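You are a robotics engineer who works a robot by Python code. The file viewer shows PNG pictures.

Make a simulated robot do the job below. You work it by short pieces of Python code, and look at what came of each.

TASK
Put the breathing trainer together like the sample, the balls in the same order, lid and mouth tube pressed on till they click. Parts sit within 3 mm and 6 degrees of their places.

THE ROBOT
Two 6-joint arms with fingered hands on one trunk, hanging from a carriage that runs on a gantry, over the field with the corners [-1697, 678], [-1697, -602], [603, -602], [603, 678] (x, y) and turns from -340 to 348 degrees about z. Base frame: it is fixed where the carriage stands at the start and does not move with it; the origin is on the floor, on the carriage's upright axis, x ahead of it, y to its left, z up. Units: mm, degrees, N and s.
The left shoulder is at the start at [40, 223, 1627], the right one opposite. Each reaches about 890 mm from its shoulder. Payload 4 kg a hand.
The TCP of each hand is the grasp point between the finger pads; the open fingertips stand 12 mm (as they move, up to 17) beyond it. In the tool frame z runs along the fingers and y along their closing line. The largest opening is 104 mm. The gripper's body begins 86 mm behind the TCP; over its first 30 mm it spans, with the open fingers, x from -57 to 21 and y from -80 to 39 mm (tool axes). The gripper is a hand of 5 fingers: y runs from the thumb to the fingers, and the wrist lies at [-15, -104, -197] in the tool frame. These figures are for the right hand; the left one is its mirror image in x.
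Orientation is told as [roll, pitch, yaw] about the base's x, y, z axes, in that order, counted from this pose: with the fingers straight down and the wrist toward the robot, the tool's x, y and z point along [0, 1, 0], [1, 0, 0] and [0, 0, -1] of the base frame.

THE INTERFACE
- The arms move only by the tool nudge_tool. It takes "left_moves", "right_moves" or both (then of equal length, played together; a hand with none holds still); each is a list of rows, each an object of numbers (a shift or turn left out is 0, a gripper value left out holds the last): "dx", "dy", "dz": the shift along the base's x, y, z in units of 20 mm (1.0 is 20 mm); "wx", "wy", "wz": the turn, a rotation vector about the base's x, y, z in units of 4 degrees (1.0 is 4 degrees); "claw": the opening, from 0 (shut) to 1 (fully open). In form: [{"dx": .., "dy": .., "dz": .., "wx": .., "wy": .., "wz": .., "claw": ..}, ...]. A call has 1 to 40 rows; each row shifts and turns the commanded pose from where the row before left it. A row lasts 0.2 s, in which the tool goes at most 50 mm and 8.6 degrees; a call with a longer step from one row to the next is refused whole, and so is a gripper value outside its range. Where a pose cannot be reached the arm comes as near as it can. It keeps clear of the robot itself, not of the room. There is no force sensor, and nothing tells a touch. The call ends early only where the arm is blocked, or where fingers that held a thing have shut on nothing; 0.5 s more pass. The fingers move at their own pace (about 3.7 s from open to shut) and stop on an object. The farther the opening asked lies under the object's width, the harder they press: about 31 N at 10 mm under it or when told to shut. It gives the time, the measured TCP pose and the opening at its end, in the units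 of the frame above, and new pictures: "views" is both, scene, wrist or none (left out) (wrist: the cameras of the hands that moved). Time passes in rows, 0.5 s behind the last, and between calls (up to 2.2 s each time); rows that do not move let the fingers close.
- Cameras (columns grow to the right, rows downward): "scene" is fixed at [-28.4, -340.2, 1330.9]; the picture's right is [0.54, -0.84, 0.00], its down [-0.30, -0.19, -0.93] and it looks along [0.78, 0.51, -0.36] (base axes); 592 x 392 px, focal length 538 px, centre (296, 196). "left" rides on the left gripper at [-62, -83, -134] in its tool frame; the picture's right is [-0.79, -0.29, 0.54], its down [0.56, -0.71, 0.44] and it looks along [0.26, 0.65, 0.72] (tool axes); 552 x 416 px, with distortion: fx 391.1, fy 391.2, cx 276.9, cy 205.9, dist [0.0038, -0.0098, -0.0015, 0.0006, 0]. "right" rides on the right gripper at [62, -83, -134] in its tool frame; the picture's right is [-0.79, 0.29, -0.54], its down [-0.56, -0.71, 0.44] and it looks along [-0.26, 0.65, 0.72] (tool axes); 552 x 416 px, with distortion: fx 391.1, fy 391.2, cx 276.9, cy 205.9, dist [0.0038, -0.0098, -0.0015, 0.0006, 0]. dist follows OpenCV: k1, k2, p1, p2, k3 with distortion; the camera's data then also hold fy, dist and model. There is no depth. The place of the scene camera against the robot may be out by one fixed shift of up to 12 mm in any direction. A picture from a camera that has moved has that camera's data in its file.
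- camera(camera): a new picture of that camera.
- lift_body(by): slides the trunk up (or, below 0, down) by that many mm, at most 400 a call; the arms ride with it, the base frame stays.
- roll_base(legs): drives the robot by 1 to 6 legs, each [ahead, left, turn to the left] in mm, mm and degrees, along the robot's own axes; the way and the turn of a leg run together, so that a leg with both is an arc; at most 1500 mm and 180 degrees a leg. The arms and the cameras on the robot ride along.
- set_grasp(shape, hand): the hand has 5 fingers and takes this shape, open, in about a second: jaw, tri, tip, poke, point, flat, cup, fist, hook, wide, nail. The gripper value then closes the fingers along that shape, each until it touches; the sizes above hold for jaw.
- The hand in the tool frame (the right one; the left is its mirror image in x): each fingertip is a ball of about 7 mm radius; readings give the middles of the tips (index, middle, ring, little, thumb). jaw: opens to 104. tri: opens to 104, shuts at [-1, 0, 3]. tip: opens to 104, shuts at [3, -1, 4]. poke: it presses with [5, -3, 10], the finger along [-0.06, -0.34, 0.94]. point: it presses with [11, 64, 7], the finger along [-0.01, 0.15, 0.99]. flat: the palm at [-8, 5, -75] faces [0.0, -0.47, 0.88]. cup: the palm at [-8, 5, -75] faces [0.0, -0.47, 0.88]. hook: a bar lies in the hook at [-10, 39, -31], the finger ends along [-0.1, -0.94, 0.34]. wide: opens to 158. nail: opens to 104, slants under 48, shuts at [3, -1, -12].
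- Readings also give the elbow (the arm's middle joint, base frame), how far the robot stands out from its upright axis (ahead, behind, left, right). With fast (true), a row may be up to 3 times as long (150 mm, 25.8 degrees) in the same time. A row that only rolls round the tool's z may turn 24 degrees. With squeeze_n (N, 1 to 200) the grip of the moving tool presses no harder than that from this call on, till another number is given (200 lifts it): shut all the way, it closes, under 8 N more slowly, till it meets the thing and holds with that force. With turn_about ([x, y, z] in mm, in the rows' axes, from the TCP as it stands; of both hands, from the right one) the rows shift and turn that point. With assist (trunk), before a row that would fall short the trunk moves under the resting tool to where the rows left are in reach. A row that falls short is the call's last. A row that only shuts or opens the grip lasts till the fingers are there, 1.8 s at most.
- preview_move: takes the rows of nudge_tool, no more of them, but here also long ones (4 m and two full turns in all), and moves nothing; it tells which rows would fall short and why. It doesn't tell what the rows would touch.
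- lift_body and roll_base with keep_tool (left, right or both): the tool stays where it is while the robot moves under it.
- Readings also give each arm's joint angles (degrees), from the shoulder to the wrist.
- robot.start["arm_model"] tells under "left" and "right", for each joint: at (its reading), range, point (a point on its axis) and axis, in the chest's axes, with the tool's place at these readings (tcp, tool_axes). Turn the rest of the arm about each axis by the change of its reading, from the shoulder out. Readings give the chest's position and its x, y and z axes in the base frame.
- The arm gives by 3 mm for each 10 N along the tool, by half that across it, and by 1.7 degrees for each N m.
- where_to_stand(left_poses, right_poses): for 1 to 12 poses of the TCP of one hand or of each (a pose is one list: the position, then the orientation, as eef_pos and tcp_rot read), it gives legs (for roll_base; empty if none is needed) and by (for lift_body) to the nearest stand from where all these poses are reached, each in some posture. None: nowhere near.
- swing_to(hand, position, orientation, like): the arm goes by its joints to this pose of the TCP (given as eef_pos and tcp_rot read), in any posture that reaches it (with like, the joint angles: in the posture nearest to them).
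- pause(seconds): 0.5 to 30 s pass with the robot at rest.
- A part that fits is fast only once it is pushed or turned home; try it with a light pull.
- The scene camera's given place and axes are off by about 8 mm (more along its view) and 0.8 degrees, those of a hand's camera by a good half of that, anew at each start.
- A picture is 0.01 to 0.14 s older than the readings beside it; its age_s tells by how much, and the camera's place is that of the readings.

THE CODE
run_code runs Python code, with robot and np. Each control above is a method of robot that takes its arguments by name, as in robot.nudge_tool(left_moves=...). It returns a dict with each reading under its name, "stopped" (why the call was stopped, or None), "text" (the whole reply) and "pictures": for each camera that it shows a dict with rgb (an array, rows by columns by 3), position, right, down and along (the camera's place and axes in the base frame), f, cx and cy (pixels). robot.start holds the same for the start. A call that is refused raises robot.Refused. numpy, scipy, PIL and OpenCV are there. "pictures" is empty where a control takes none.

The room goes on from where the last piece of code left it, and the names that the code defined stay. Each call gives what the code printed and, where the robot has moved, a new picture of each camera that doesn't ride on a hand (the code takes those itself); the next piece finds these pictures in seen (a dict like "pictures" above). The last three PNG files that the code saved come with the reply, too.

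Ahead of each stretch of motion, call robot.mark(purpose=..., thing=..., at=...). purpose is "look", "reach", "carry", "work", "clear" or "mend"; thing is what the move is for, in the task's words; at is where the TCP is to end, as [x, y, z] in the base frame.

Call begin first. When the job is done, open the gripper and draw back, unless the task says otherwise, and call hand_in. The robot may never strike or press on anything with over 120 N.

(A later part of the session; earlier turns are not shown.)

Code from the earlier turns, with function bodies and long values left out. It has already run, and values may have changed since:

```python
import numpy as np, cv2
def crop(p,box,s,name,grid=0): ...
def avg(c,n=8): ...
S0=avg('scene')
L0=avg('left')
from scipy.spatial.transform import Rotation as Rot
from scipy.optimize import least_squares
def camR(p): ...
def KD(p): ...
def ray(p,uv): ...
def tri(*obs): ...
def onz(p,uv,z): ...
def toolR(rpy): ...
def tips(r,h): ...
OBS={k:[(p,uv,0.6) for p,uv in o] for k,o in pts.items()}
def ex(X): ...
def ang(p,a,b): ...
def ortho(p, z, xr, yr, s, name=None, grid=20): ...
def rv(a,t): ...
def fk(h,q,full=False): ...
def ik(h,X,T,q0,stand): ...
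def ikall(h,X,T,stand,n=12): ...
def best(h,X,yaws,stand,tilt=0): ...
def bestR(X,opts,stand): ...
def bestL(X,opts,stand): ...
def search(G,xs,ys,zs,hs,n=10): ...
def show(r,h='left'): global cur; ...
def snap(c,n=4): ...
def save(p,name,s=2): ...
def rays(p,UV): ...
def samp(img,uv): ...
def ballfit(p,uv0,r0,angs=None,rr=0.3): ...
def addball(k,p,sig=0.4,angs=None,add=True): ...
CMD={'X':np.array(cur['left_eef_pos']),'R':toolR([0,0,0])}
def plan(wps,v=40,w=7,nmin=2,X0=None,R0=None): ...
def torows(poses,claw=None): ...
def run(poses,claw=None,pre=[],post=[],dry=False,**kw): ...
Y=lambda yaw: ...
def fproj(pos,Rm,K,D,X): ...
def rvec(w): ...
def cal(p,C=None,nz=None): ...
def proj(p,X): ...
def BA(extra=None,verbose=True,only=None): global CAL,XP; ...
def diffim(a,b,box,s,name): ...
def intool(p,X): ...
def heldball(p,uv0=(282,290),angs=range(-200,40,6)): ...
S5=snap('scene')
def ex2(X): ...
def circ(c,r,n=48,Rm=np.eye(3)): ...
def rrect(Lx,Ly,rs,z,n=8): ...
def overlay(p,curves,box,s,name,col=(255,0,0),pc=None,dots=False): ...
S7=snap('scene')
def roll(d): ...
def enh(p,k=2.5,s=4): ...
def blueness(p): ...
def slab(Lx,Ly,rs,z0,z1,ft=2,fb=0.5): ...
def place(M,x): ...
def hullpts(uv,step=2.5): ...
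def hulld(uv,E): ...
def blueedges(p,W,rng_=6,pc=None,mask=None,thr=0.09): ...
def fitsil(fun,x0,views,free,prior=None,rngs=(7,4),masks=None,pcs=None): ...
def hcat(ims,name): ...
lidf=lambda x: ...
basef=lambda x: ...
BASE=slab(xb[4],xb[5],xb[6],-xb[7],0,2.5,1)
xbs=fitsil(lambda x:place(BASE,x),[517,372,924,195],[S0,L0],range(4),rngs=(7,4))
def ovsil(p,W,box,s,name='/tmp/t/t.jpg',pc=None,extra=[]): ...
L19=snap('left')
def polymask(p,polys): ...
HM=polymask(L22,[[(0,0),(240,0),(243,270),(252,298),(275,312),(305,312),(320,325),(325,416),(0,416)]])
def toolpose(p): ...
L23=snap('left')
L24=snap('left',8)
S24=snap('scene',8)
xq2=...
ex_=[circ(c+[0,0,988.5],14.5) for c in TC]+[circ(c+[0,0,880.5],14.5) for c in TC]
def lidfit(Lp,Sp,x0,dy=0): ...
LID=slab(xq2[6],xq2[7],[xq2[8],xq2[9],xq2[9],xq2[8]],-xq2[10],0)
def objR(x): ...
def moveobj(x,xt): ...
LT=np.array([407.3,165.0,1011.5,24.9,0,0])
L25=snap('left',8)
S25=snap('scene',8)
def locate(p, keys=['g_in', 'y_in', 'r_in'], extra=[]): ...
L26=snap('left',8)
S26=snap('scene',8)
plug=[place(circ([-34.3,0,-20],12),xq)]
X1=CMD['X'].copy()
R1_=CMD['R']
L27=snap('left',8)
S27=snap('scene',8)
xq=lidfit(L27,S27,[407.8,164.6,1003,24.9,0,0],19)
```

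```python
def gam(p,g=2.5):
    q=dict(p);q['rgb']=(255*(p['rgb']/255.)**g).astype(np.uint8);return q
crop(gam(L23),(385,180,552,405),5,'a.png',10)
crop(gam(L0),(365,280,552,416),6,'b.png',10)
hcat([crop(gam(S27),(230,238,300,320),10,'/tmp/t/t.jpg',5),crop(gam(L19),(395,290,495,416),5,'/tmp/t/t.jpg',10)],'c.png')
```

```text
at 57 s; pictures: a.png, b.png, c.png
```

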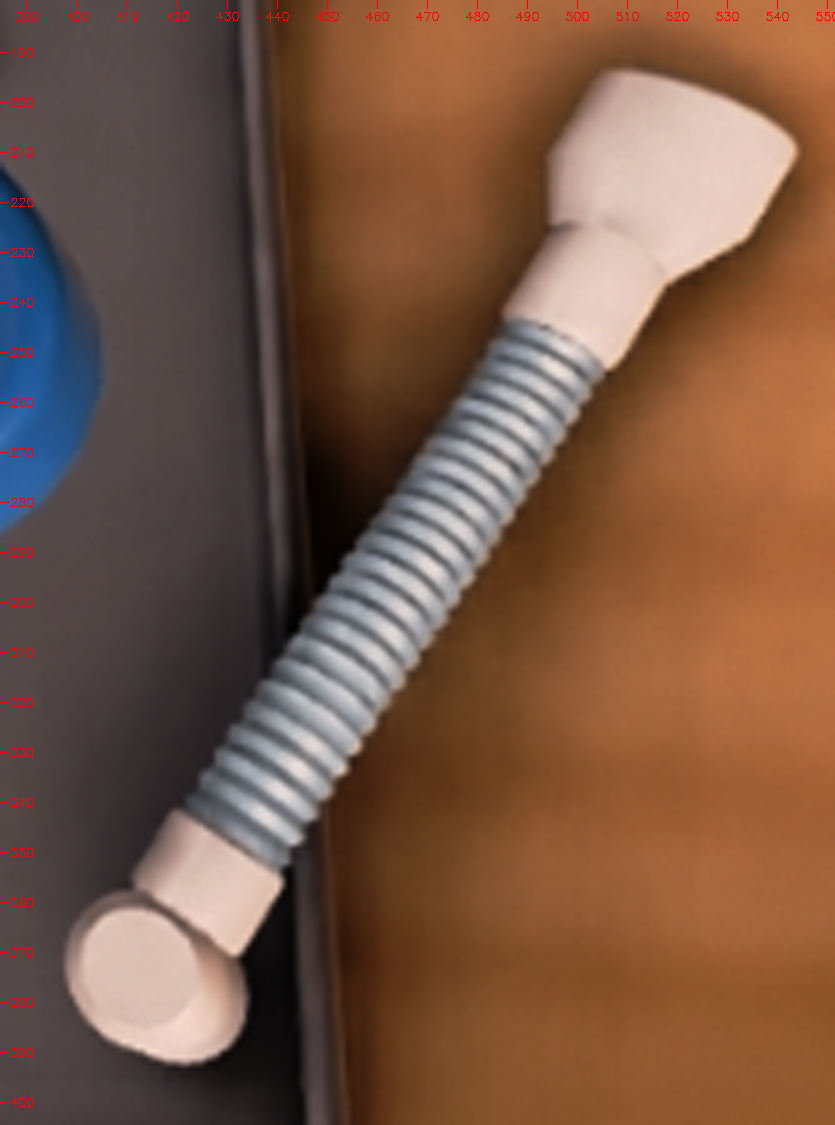

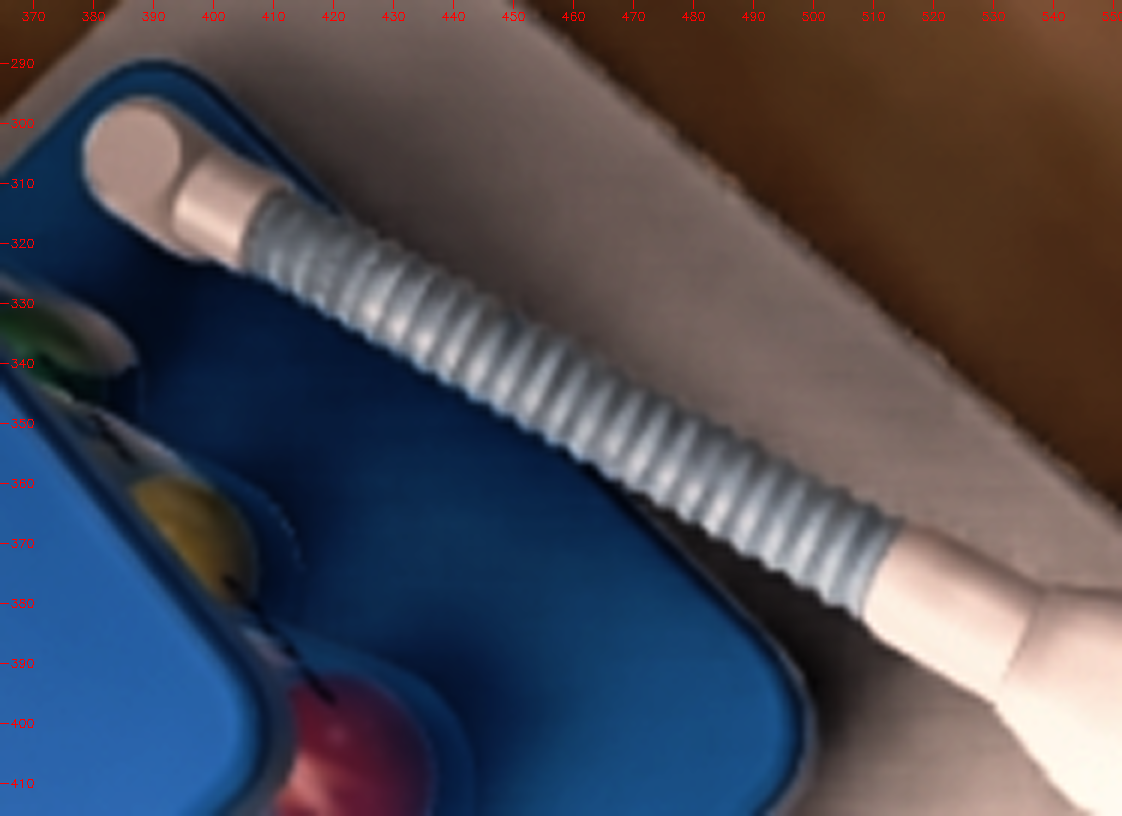

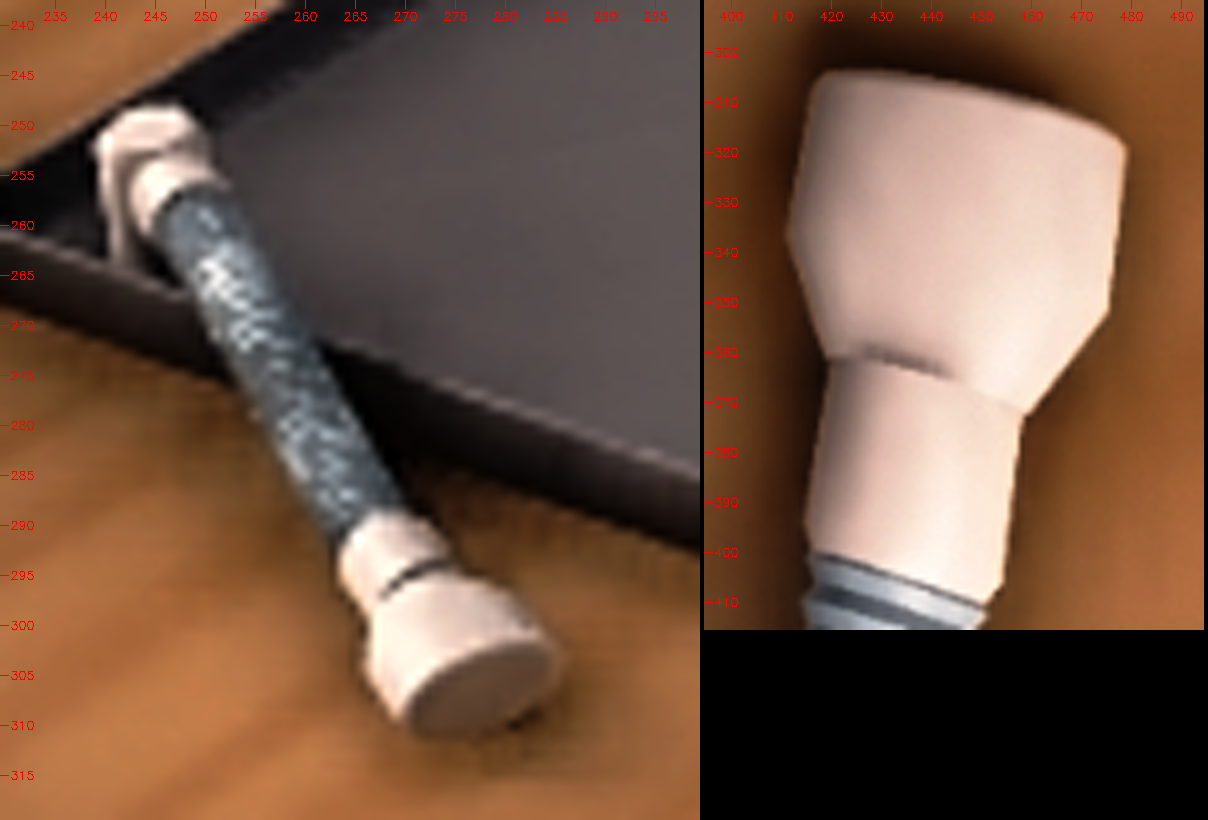

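```python
Sc=cal(S27)
lm={'top':((L23,(411.3,373)),(S27,(244.5,250.3))),'c1':((L23,(430.3,348.3)),(S27,(248.7,259))),'c2':((L23,(496,247.7)),(S27,(267.7,292)),(L19,(434.3,402))),'c3':((L23,(506.5,230.5)),(L19,(439,366.5))),'end':((L23,(524.7,202)),(S27,(277.3,306)),(L19,(448,313)))}
lms={'top':((L0,(386.7,305)),(S0,(148.8,207.3))),'c1':((L0,(409,317.8)),(S0,(147.3,215))),'c2':((L0,(512.5,375)),(S0,(133,244.5)))}
LM={};LMS={}
for D_,O_ in ((LM,lm),(LMS,lms)):
    for k,o in O_.items(): D_[k],e=tri(*[(cal(p),uv) for p,uv in o]);print(k,D_[k],e,np.linalg.norm(D_[k]-D_['top']))
    d=D_['c2']-D_['c1'];print('dir',np.degrees(np.arctan2(d[1],d[0])),'slope',np.degrees(np.arcsin(d[2]/np.linalg.norm(d))))
# shape: re,He,h0(hose axis height at elbow axis),slope,s1,s2,s3,s4,s5,rc,rh,a,b
def tubeparts(s):
    re,He,h0,al,s1,s2,s3,s4,s5,rc,rh,a,b=s
    t=np.linspace(0,2*np.pi,24,endpoint=False);Rs=rv([0,1,0],al)
    ring=lambda x,a,b:np.c_[x+0*t,a*np.cos(t),b*np.sin(t)]@Rs.T+[0,0,h0]
    vr=lambda z,r:np.c_[r*np.cos(t),r*np.sin(t),z+0*t]
    return [np.vstack([vr(0,re),vr(He-2.5,re),vr(He,re-1.7)]),np.vstack([ring(4,rc,rc),ring(s1,rc,rc)]),np.vstack([ring(s1-1,rh,rh),ring(s2+1,rh,rh)]),np.vstack([ring(s2,rc,rc),ring(s3+1,rc,rc)]),np.vstack([ring(s3,rc,rc-1),ring(s4,a,b),ring(s5,a,b)])]
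def unionedges(p,pc,parts,rg,mask=None,minE=14,step=2):
    uvs=[proj(pc,W) for W in parts];out=[];h,w=p['rgb'].shape[:2];ts=np.arange(-rg,rg+.01,.1)
    for i,uv in enumerate(uvs):
        Q,N=hullpts(uv,step);ok=(Q[:,0]>3)&(Q[:,0]<w-4)&(Q[:,1]>3)&(Q[:,1]<h-4)
        for j,u2 in enumerate(uvs):
            if j!=i: ok&=hulld(u2,Q)>0.8
        E=[]
        for q,n in zip(Q[ok],N[ok]):
            if mask is not None and mask[int(q[1]),int(q[0])]:continue
            tn=np.array([-n[1],n[0]]);g=0
            for o in(-1,0,1): g=g+(samp(p['rgb'],q+o*tn+(ts[:,None]+.7)*n)-samp(p['rgb'],q+o*tn+(ts[:,None]-.7)*n))/3
            g=np.linalg.norm(g,axis=1)+1.5*np.abs(g[:,0]-g[:,2]);k=g.argmax()
            if g[k]>minE and 0<k<len(ts)-1:E.append(q+ts[k]*n)
        out.append(np.array(E).reshape(-1,2))
    return out
def fitunion(fun,x0,free,views,prior=None,rngs=(3,2,1.5),masks=None):
    # fun(x,i)-> list of world parts for view i
    x=np.array(x0,float);free=list(free);pcs=[cal(p) for p in views];masks=masks or [None]*len(views)
    for rg in rngs:
        Es=[unionedges(p,pc,fun(x,i),rg*(1 if p['cam']=='scene' else 2),masks[i],step=1.2 if p['cam']=='scene' else 2.5) for i,(p,pc) in enumerate(zip(views,pcs))]
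        def rs(z): return [np.concatenate([hulld(proj(pcs[i],W),E) for W,E in zip(fun(z,i),Es[i]) if len(E)]+[np.zeros(0)]) for i in range(len(views))]
        def f(y):
            z=x.copy();z[free]=y;r=rs(z)
            if prior is not None:r.append(prior(z))
            return np.concatenate(r)
        s=least_squares(f,x[free],loss='soft_l1',f_scale=0.4,max_nfev=25);x[free]=s.x
    print('fit',x,[(len(r),round(float(np.median(np.abs(r))),2)) for r in rs(x)]);return x
def ovunion(p,parts,box,s,extra=[]):
    pc=cal(p);im=overlay(p,extra,box,s,'/tmp/t/t.jpg',pc=pc,dots=True,col=(0,200,0));uvs=[proj(pc,W) for W in parts]
    for i,uv in enumerate(uvs):
        Q,_=hullpts(uv,6/s);ok=np.ones(len(Q),bool)
        for j,u2 in enumerate(uvs):
            if j!=i: ok&=hulld(u2,Q)>0
        for u in (Q[ok]-box[:2]+.5)*s: cv2.circle(im,(int(u[0]),int(u[1])),1,(255,0,0),-1)
    return im
```

```text
top [612.44 184.45 896.19] [array([-0.2, -0.2]), array([-0.1,  0. ])] 0.0
c1 [602.23 167.8  888.58] [array([-0.5, -0.4]), array([-0.2,  0.1])] 20.964118920239386
c2 [558.26  95.57 870.48] [array([ 0. , -0.6]), array([-0.2,  0.1]), array([-0.5,  0.8])] 107.21632481398491
c3 [550.62  82.27 866.95] [array([-0.1, -0. ]), array([0.2, 0. ])] 122.95272712218986
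end [536.9   62.17 868.11] [array([-0.7, -0.2]), array([-0.4,  0.2]), array([-0.4, -0.4])] 146.45331682475893
dir -121.33029264094155 slope -12.084217537397699
top [562.01 360.22 954.13] [array([ 0. , -0.2]), array([-0.1,  0. ])] 0.0
c1 [545.47 348.49 947.57] [array([ 0.1, -1.5]), array([-0.8,  0.2])] 21.311061038452358
c2 [473.39 303.14 933.05] [array([-0. , -0.4]), array([-0.2,  0. ])] 107.49982151052785
dir -147.82376623692176 slope -9.672898216306733
at 57 s; pictures: none, as the robot has not moved
```

```python
sh0=np.array([8.7,29.5,24,9,21,107,122,133,145,7.7,7,13.5,8])
x0=np.r_[[612,185,866,-121.3,0,2],[562,360,924.5,212.2,0,0],sh0]
views=[L23,S27,L19,L0,S0]
def tf(x,i): return [place(W,x[:6] if i<3 else x[6:12]) for W in tubeparts(x[12:])]
xt=fitunion(tf,x0,[0,1,2,3,4,5,6,7,8,9]+list(range(12,25)),views,prior=lambda z:np.r_[(z[12:]-sh0)/2,(z[8]-924.2)/.3])
hcat([ovunion(gam(L23,1.5),tf(xt,0),(385,180,552,405),4),ovunion(gam(S27,1.5),tf(xt,1),(230,238,300,320),10)],'a.png')
hcat([ovunion(gam(L0,1.5),tf(xt,3),(365,280,552,416),4),ovunion(gam(S0,1.5),tf(xt,4),(110,195,175,270),9)],'b.png')
hcat([ovunion(gam(L19,1.5),tf(xt,2),(395,290,495,416),5)],'c.png')
```

```text
fit [ 615.91  183.42  866.83 -122.41    8.68    3.1   561.5   359.9   924.37  212.58    0.      0.      9.83   29.73   22.8     6.32   19.33  105.92
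  119.54  130.79  146.38    7.96    6.92   13.57    6.38] [(201, 0.37), (118, 0.2), (107, 0.33), (148, 0.2), (105, 0.46)]
at 57 s; pictures: a.png, b.png, c.png
```

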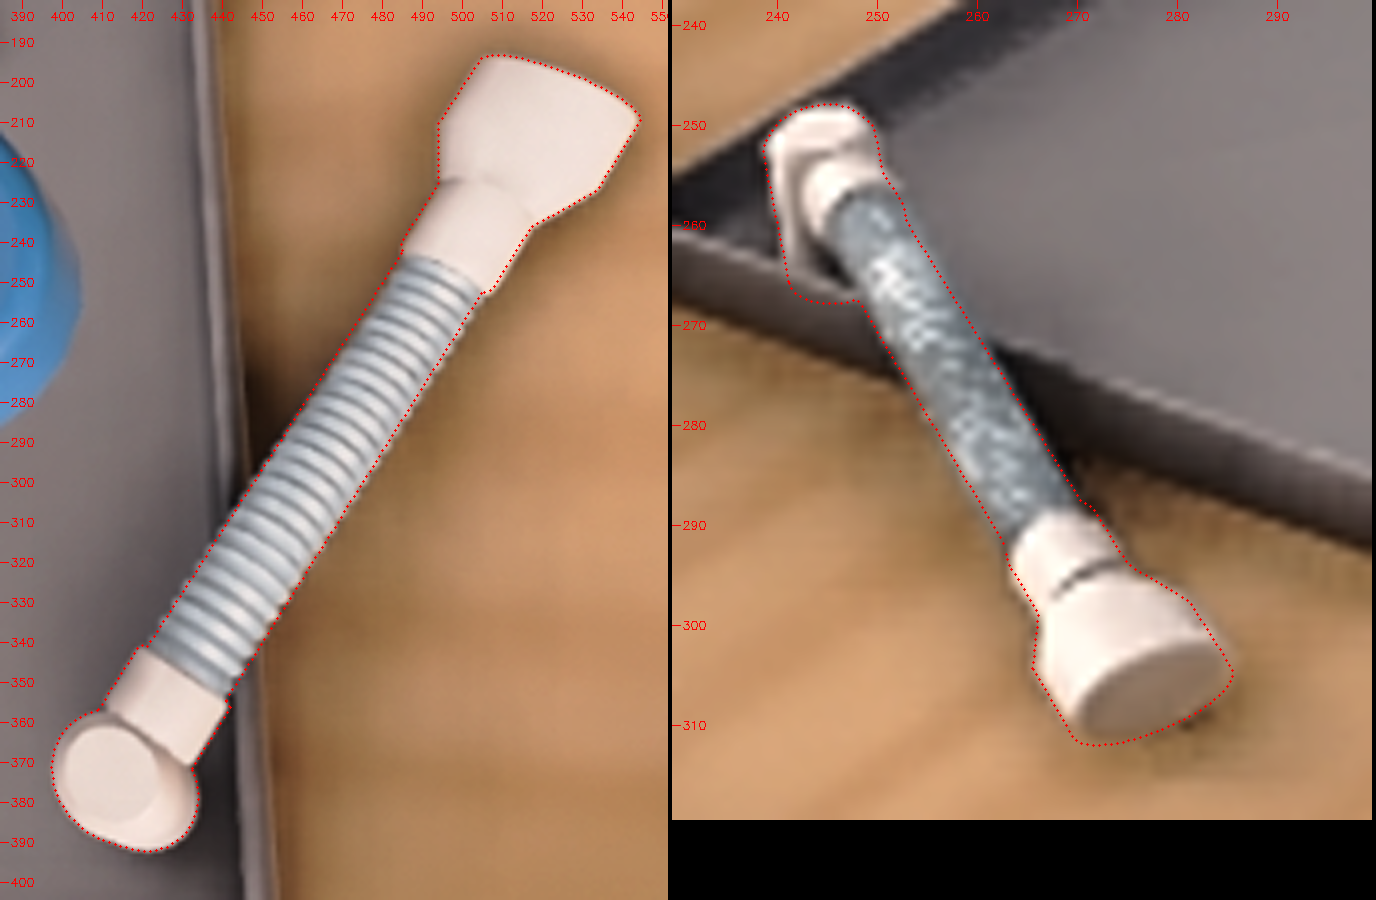

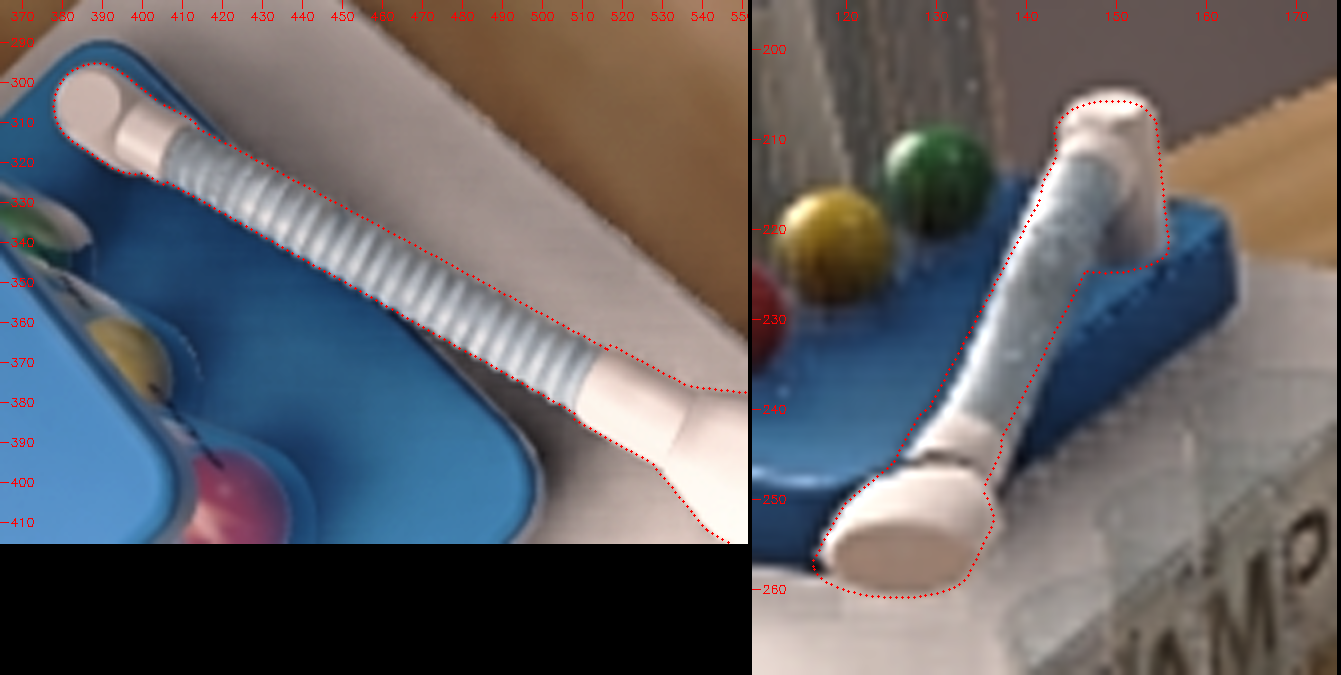

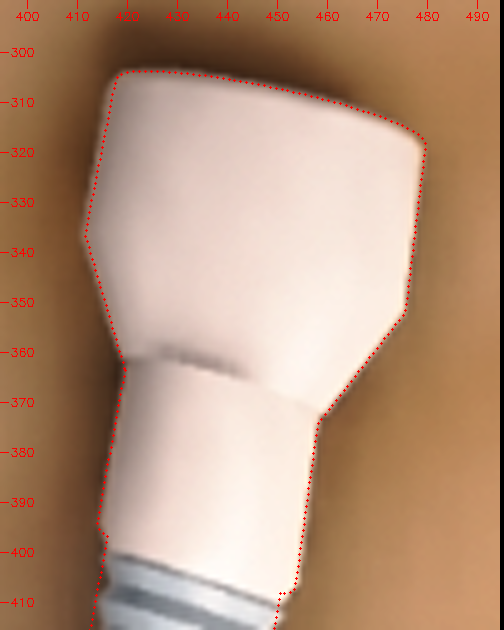

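```python
def tubeparts(s):
    re,He,h0,h1,s1,s2,s3,s4,s5,rc,rh,a,b,ha,hb,h2,h5,rb=s
    t=np.linspace(0,2*np.pi,24,endpoint=False);sa,sb=s1+(s2-s1)/3,s1+2*(s2-s1)/3
    H=lambda x:np.interp(x,[4,s1,sa,sb,s2,s5],[h0,h1,ha,hb,h2,h5])
    ring=lambda x,a,b:np.c_[x+0*t,a*np.cos(t),b*np.sin(t)+H(x)]
    vr=lambda z,r:np.c_[r*np.cos(t),r*np.sin(t),z+0*t]
    V=np.vstack
    return [V([vr(0,rb),vr(He-2.5,re),vr(He,re-1.7)]),V([ring(4,rc,rc),ring(s1,rc,rc)]),V([ring(s1-1,rh,rh),ring(sa+1,rh,rh)]),V([ring(sa-1,rh,rh),ring(sb+1,rh,rh)]),V([ring(sb-1,rh,rh),ring(s2+1,rh,rh)]),V([ring(s2,rc,rc),ring(s3+1,rc,rc)]),V([ring(s3,rc,rc-1),ring(s4,a,b),ring(s5,a,b)])]
sh0=np.array([9.7,30,22,22,19.3,105.5,119,130,145.5,7.9,6.9,13.5,6.4,17.5,13,8,7,9.7])
x0=np.r_[xt[:12],sh0]
xt=fitunion(tf,x0,[0,1,2,3,4,5,6,7,8,9]+list(range(12,30)),views,prior=lambda z:np.r_[(z[12:]-sh0)/2,(z[8]-924.4)/.5,(z[14]-z[15])/.7,(z[12]-z[29])/.3],rngs=(2,1.5))
print(xt[12:])
hcat([ovunion(gam(L23,1.5),tf(xt,0),(385,180,552,405),4),ovunion(gam(S27,1.5),tf(xt,1),(230,238,300,320),10)],'a.png')
hcat([ovunion(gam(L0,1.5),tf(xt,3),(365,280,552,416),4),ovunion(gam(S0,1.5),tf(xt,4),(110,195,175,270),9)],'b.png')
TUBE=tubeparts(xt[12:])
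# sample yaw from its balls and box
Sc=cal(S0)
sb=[onz(Sc,ballfit(S0,uv,r)[0],935.5) for uv,r in [((106.2,230),6.8),((118.5,222),6.5),((130,214.7),6.2)]];print(sb,np.degrees(np.arctan2(*(sb[2]-sb[0])[[1,0]])))
bx=[onz(Sc,(130.5,278),904.6),XP['boxcorner'],onz(Sc,(61.5,265),904.6)];print(bx,np.degrees(np.arctan2(*(bx[1]-bx[0])[[1,0]])))
xbs=fitsil(lambda x:place(BASE,x),xbs,[S0,L0],range(4),rngs=(4,))
ortho(cal(L0),923,(420,640),(260,440),4,'c.png');
```

```text
fit [ 615.76  183.48  866.85 -122.3     8.2     3.    561.25  359.79  924.83  212.67    0.      0.      9.76   29.89   21.66   21.72   19.08  104.99
  118.96  129.94  145.59    8.03    6.97   13.67    6.66   19.28    9.16    7.49    7.65    9.82] [(191, 0.28), (100, 0.27), (110, 0.24), (136, 0.12), (89, 0.34)]
[  9.76  29.89  21.66  21.72  19.08 104.99 118.96 129.94 145.59   8.03   6.97  13.67   6.66  19.28   9.16   7.49   7.65   9.82]
[array([481.45, 378.26, 935.5 ]), array([515.71, 388.47, 935.5 ]), array([547.79, 396.28, 935.5 ])] 15.194783724476501
[array([430.44, 263.38, 904.6 ]), array([618.56, 314.46, 904.09]), array([396.75, 388.84, 904.6 ])] 15.191011257444947
fit [517.32 374.14 923.69 194.9 ] [(43, 0.28), (61, 0.35)]
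at 57 s; pictures: a.png, b.png, c.png
```

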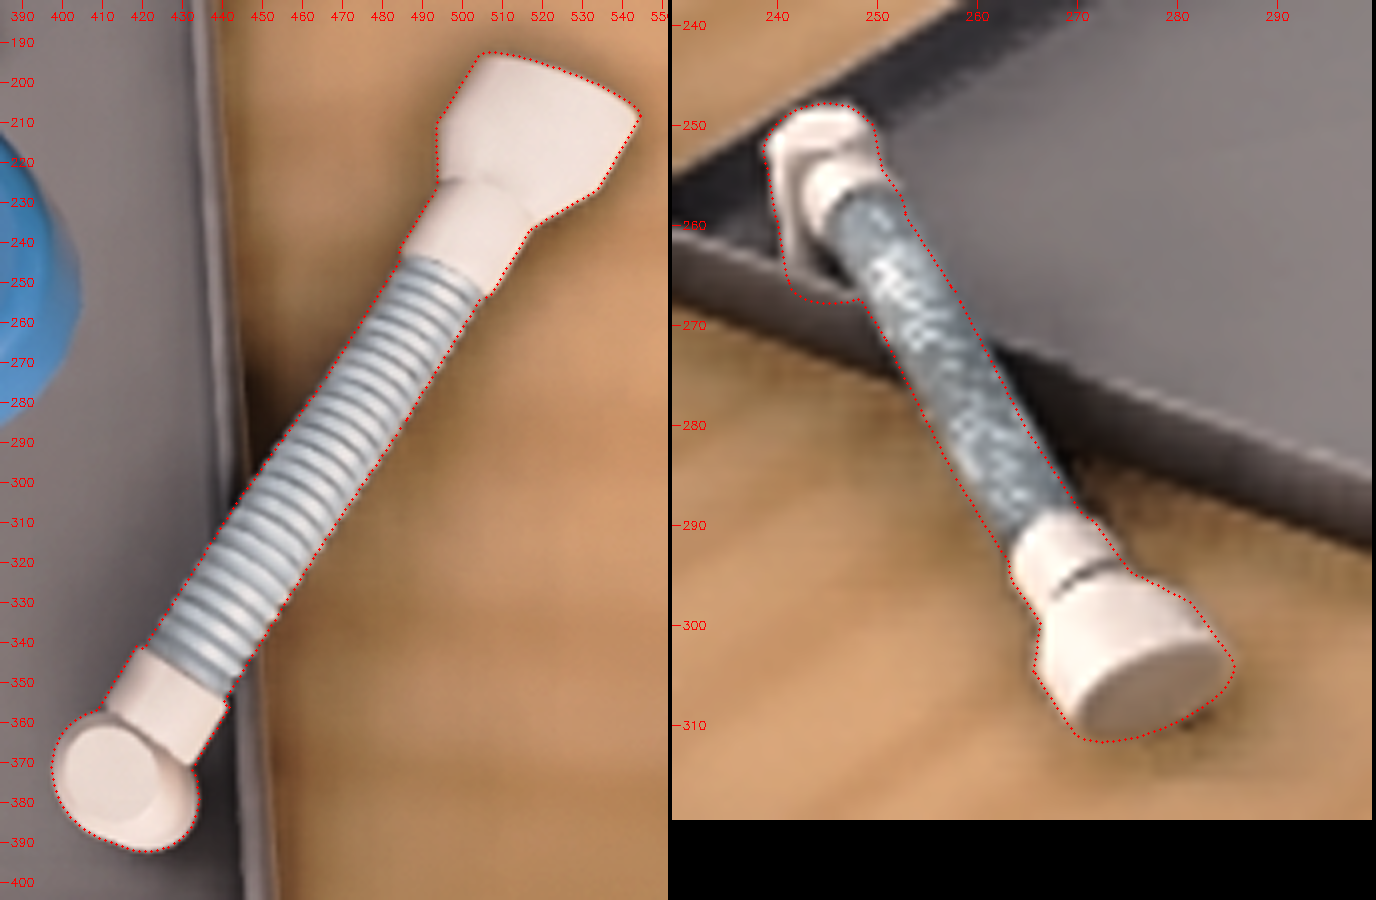

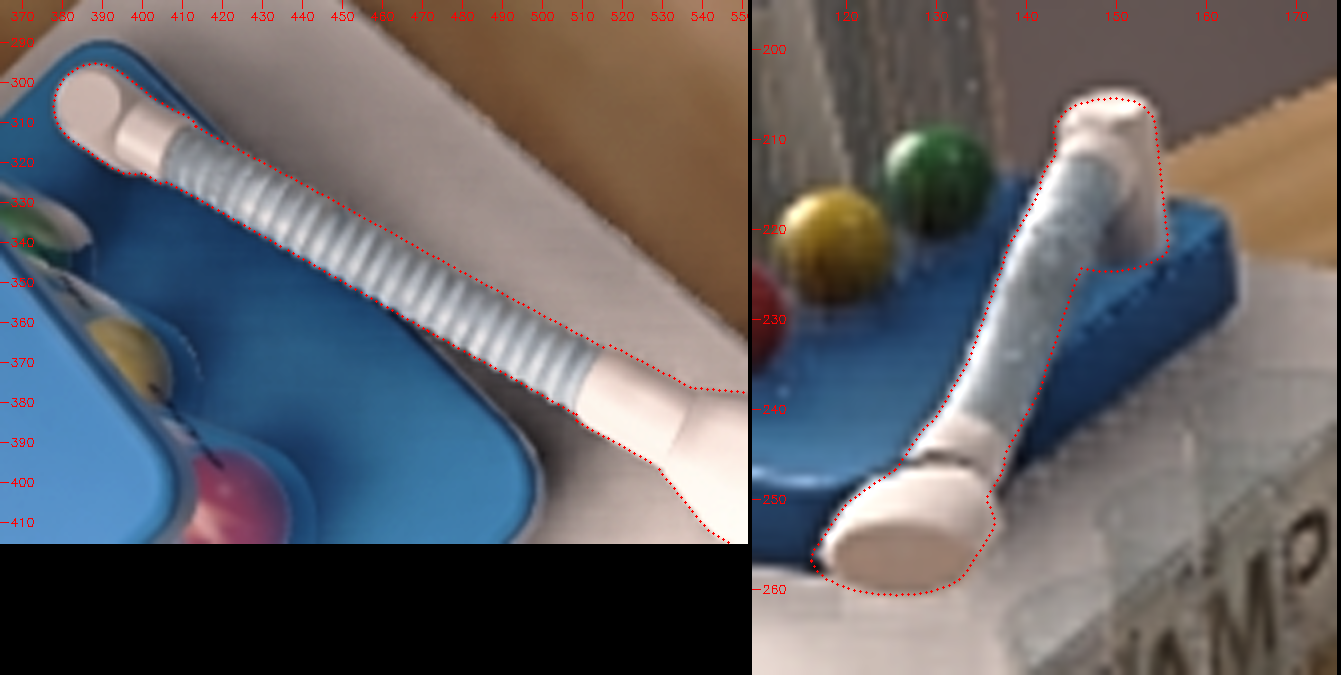

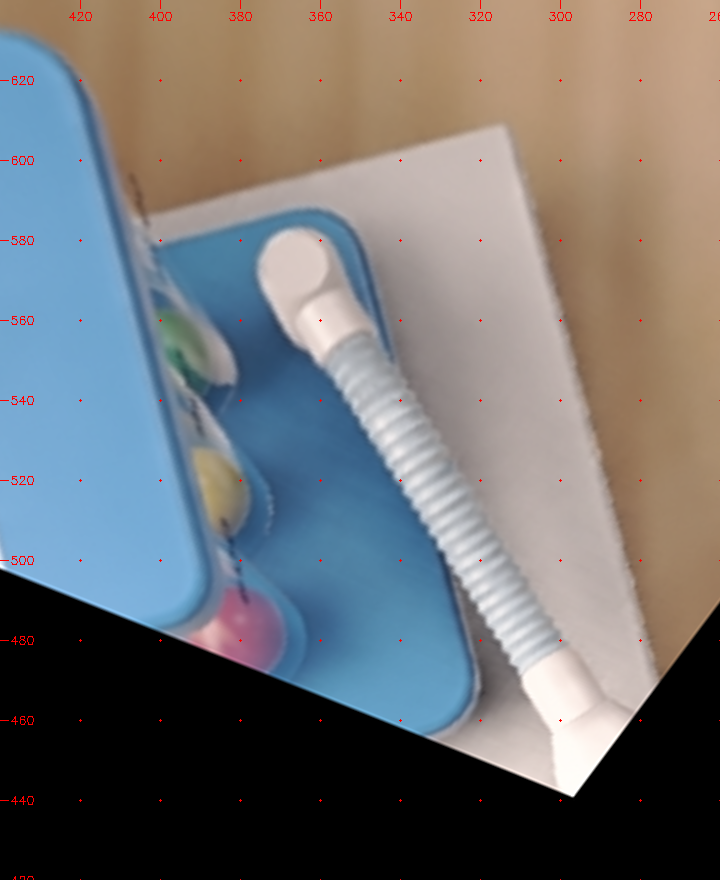

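```python
def toolplane(Sp,x0,s=4,yr=(-140,90),zr=(-190,30)):
    Xh,Rh=toolpose(Sp);ys=np.arange(*yr,1/s);zs=np.arange(*zr,1/s);Yg,Zg=np.meshgrid(ys,zs)
    W=np.stack([0*Yg+x0,Yg,Zg],-1).reshape(-1,3)@Rh.T+Xh;uv=proj(cal(Sp),W).reshape(Yg.shape+(2,)).astype(np.float32)
    im=cv2.remap(Sp['rgb'],uv[...,0],uv[...,1],cv2.INTER_CUBIC)
    for y in range(yr[0],yr[1],20):
        cv2.putText(im,str(y),(int((y-yr[0])*s)-12,14),0,0.4,(255,0,0),1)
        for z in range(-180,30,20): cv2.circle(im,(int((y-yr[0])*s),int((z-zr[0])*s)),1,(255,0,0),-1)
    for z in range(-180,30,20): cv2.putText(im,str(z),(2,int((z-zr[0])*s)+4),0,0.4,(255,0,0),1)
    return im
hcat([toolplane(S5,-4)],'a.png');hcat([toolplane(S7,-4)],'b.png')
```

```text
at 57 s; pictures: a.png, b.png
```

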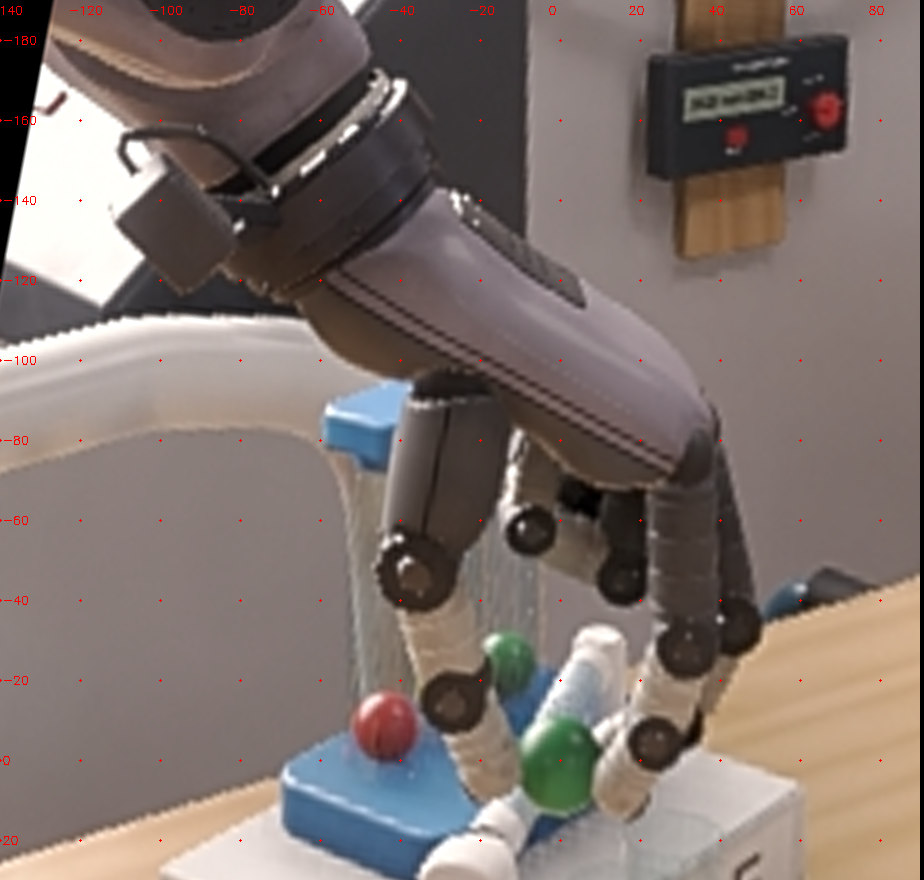

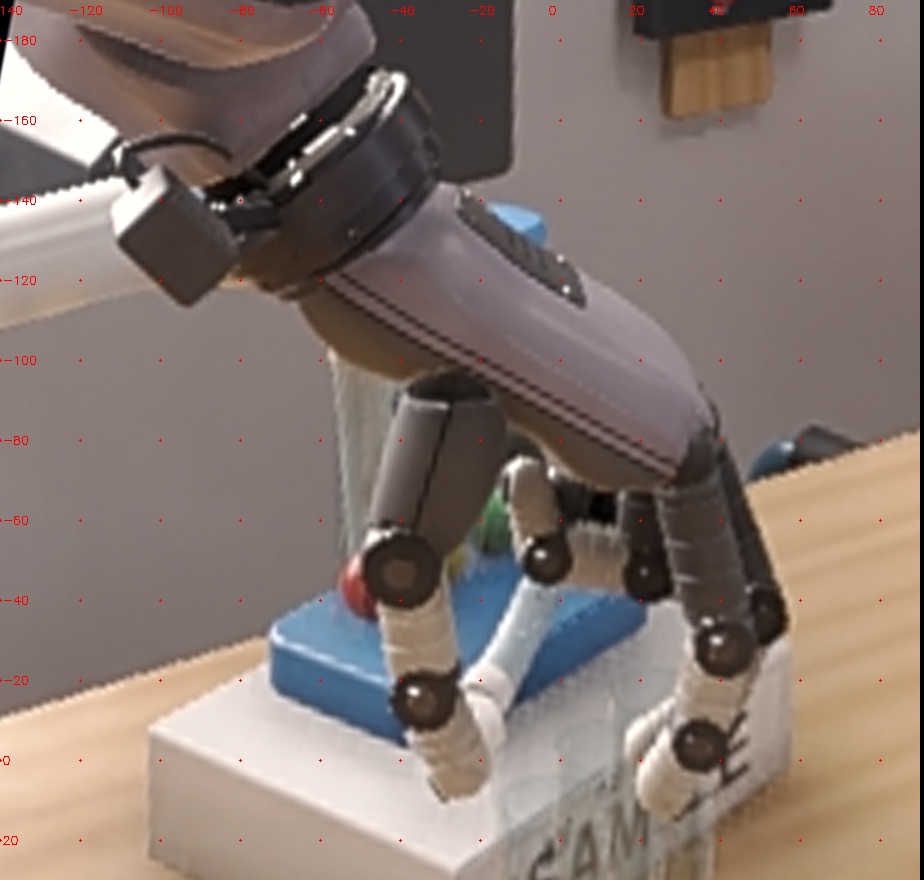

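```python
robot.mark(purpose='work',thing='lid',at=(CMD['X']+[0,0,14]).round().tolist())
X1=CMD['X'].copy();R1_=CMD['R']
run([(X1+[0,0,d],R1_) for d in (4,8,11,13,14.3)])
L28=snap('left',8);S28=snap('scene',8)
hcat([crop(p,(100,205,210,370),5,'/tmp/t/t.jpg',10) for p in (S27,S28)],'b.png')
hcat([crop(p,(230,190,552,416),2,'/tmp/t/t.jpg',10) for p in (L27,L28)],'a.png')
diffim(S27,S28,(100,200,220,370),4,'c.png')
for p in (S27,S28): addball('g_in',p,add=False)
for p in (L27,L28): addball('y_in',L27,add=False) if p is L27 else print(ballfit(p,(375,342),19)[0])
```

```text
t 58.1 stopped None pos [407.9, 166.2, 1005.2] rot [-1.2, -2.1, -63.4] w 24.4 
 tips [[-7.0, 21.3, 4.7], [9.7, 22.1, 4.0], [27.4, -5.6, -66.1], [42.8, -6.7, -71.9], [1.0, -23.2, 2.3]] 
 q [-31.2, 46.3, 0.0, 108.1, 79.1, -52.1, -68.3] chest [150.6, -200.4, 1570.8] [148.0, -201.3, -0.0]
 cmd [ 408.16  164.91 1004.81] err [-0.26  1.29  0.39] [-0.42 -0.04  0.22]
g_in scene pred [156.21 326.49] fit [157.43 326.19] diam 21.25 res 0.23
g_in scene pred [156.21 326.49] fit [156.21 323.68] diam 21.50 res 0.33
y_in left pred [374.04 342.4 ] fit [373.86 342.25] diam 22.68 res 0.14
[374.43 342.32]
at 58 s; pictures: scene, b.png, a.png, c.png
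```

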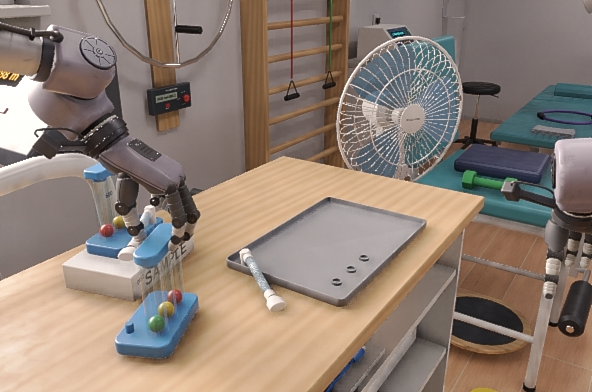

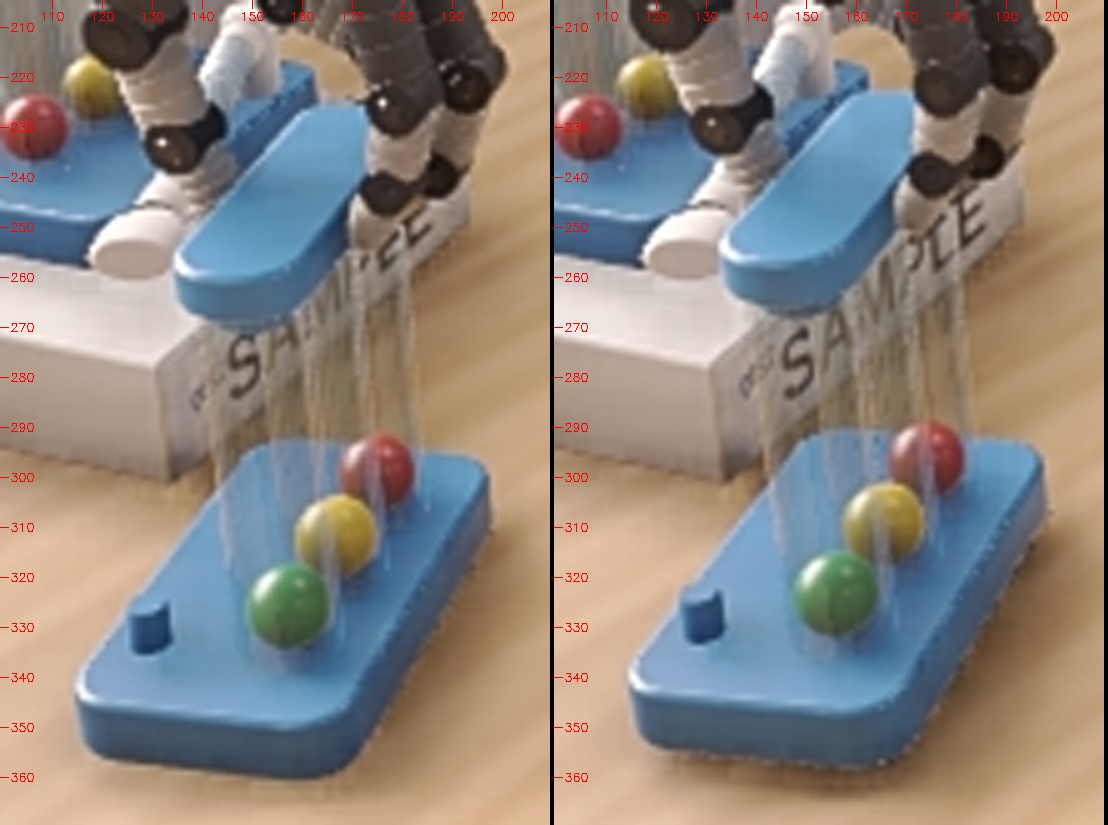

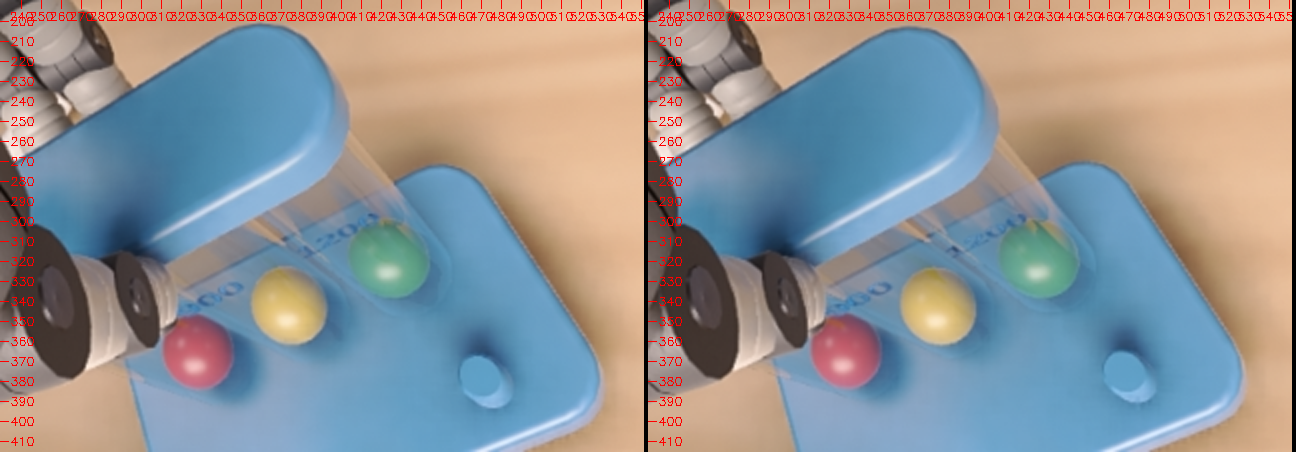

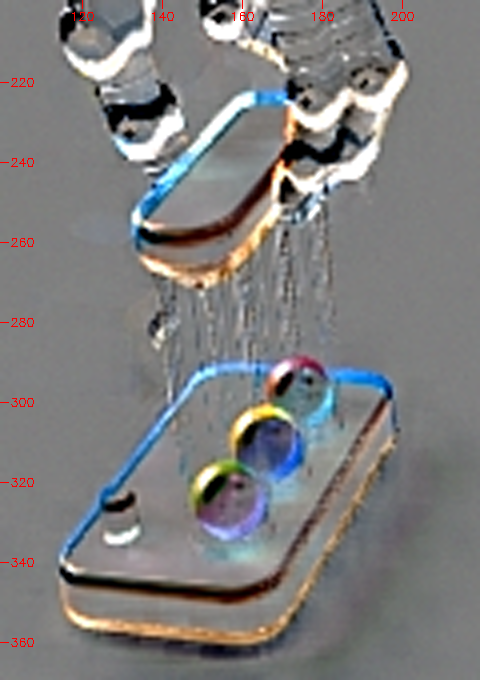

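```python
X1=CMD['X'].copy();R2=rv([0,0,1],-18)@CMD['R']
robot.mark(purpose='carry',thing='breathing trainer',at=(X1+[0,-12,-6]).round().tolist())
ps=plan([(X1+[0,-12,0.5],R2)],v=10,w=4.5)+[(X1+[0,-12,-3],R2),(X1+[0,-12,-5.7],R2)]
run(ps,dry=True)
run(ps)
robot.mark(purpose='clear',thing='lid',at=CMD['X'].round().tolist())
run([],pre=[{'claw':0.47}])
L29=snap('left',8);S29=snap('scene',8)
crop(S29,(100,205,230,375),6,'b.png',10);crop(L29,(220,180,552,416),3,'a.png',10);
```

```text
8 every row is in reach
left fingertips at the last pose, as now bent (base frame): [[405.0, 131.0, 996.0], [422.0, 133.0, 996.0], [435.0, 165.0, 1065.0], [451.0, 169.0, 1069.0], [406.0, 176.0, 996.0]]
t 60.0 stopped None pos [408.4, 152.3, 1000.2] rot [-1.2, -2.1, -81.4] w 24.5 
 tips [[-7.0, 21.3, 4.7], [9.7, 22.1, 4.0], [27.4, -5.6, -66.1], [42.8, -6.7, -71.9], [1.0, -23.2, 2.3]] 
 q [-23.2, 41.0, 0.0, 104.4, 78.0, -70.4, -82.9] chest [150.6, -200.4, 1570.9] [148.0, -201.3, -0.0]
 cmd [408.16 152.91 999.11] err [ 0.24 -0.61  1.09] [-0.41  0.09  0.22]
t 61.6 stopped None pos [409.1, 153.4, 999.3] rot [-1.4, -2.1, -81.4] w 49.4 
 tips [[-7.8, 32.0, 3.8], [10.0, 31.9, 4.0], [25.7, -7.2, -56.3], [41.5, -8.7, -62.1], [0.5, -32.9, 2.8]] 
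 q [-23.1, 40.8, 0.0, 104.3, 77.9, -70.4, -83.0] chest [150.6, -200.3, 1570.8] [148.0, -201.3, -0.0]
 cmd [408.16 152.91 999.11] err [0.94 0.49 0.19] [-0.44  0.29  0.22]
at 62 s; pictures: scene, b.png, a.png
```

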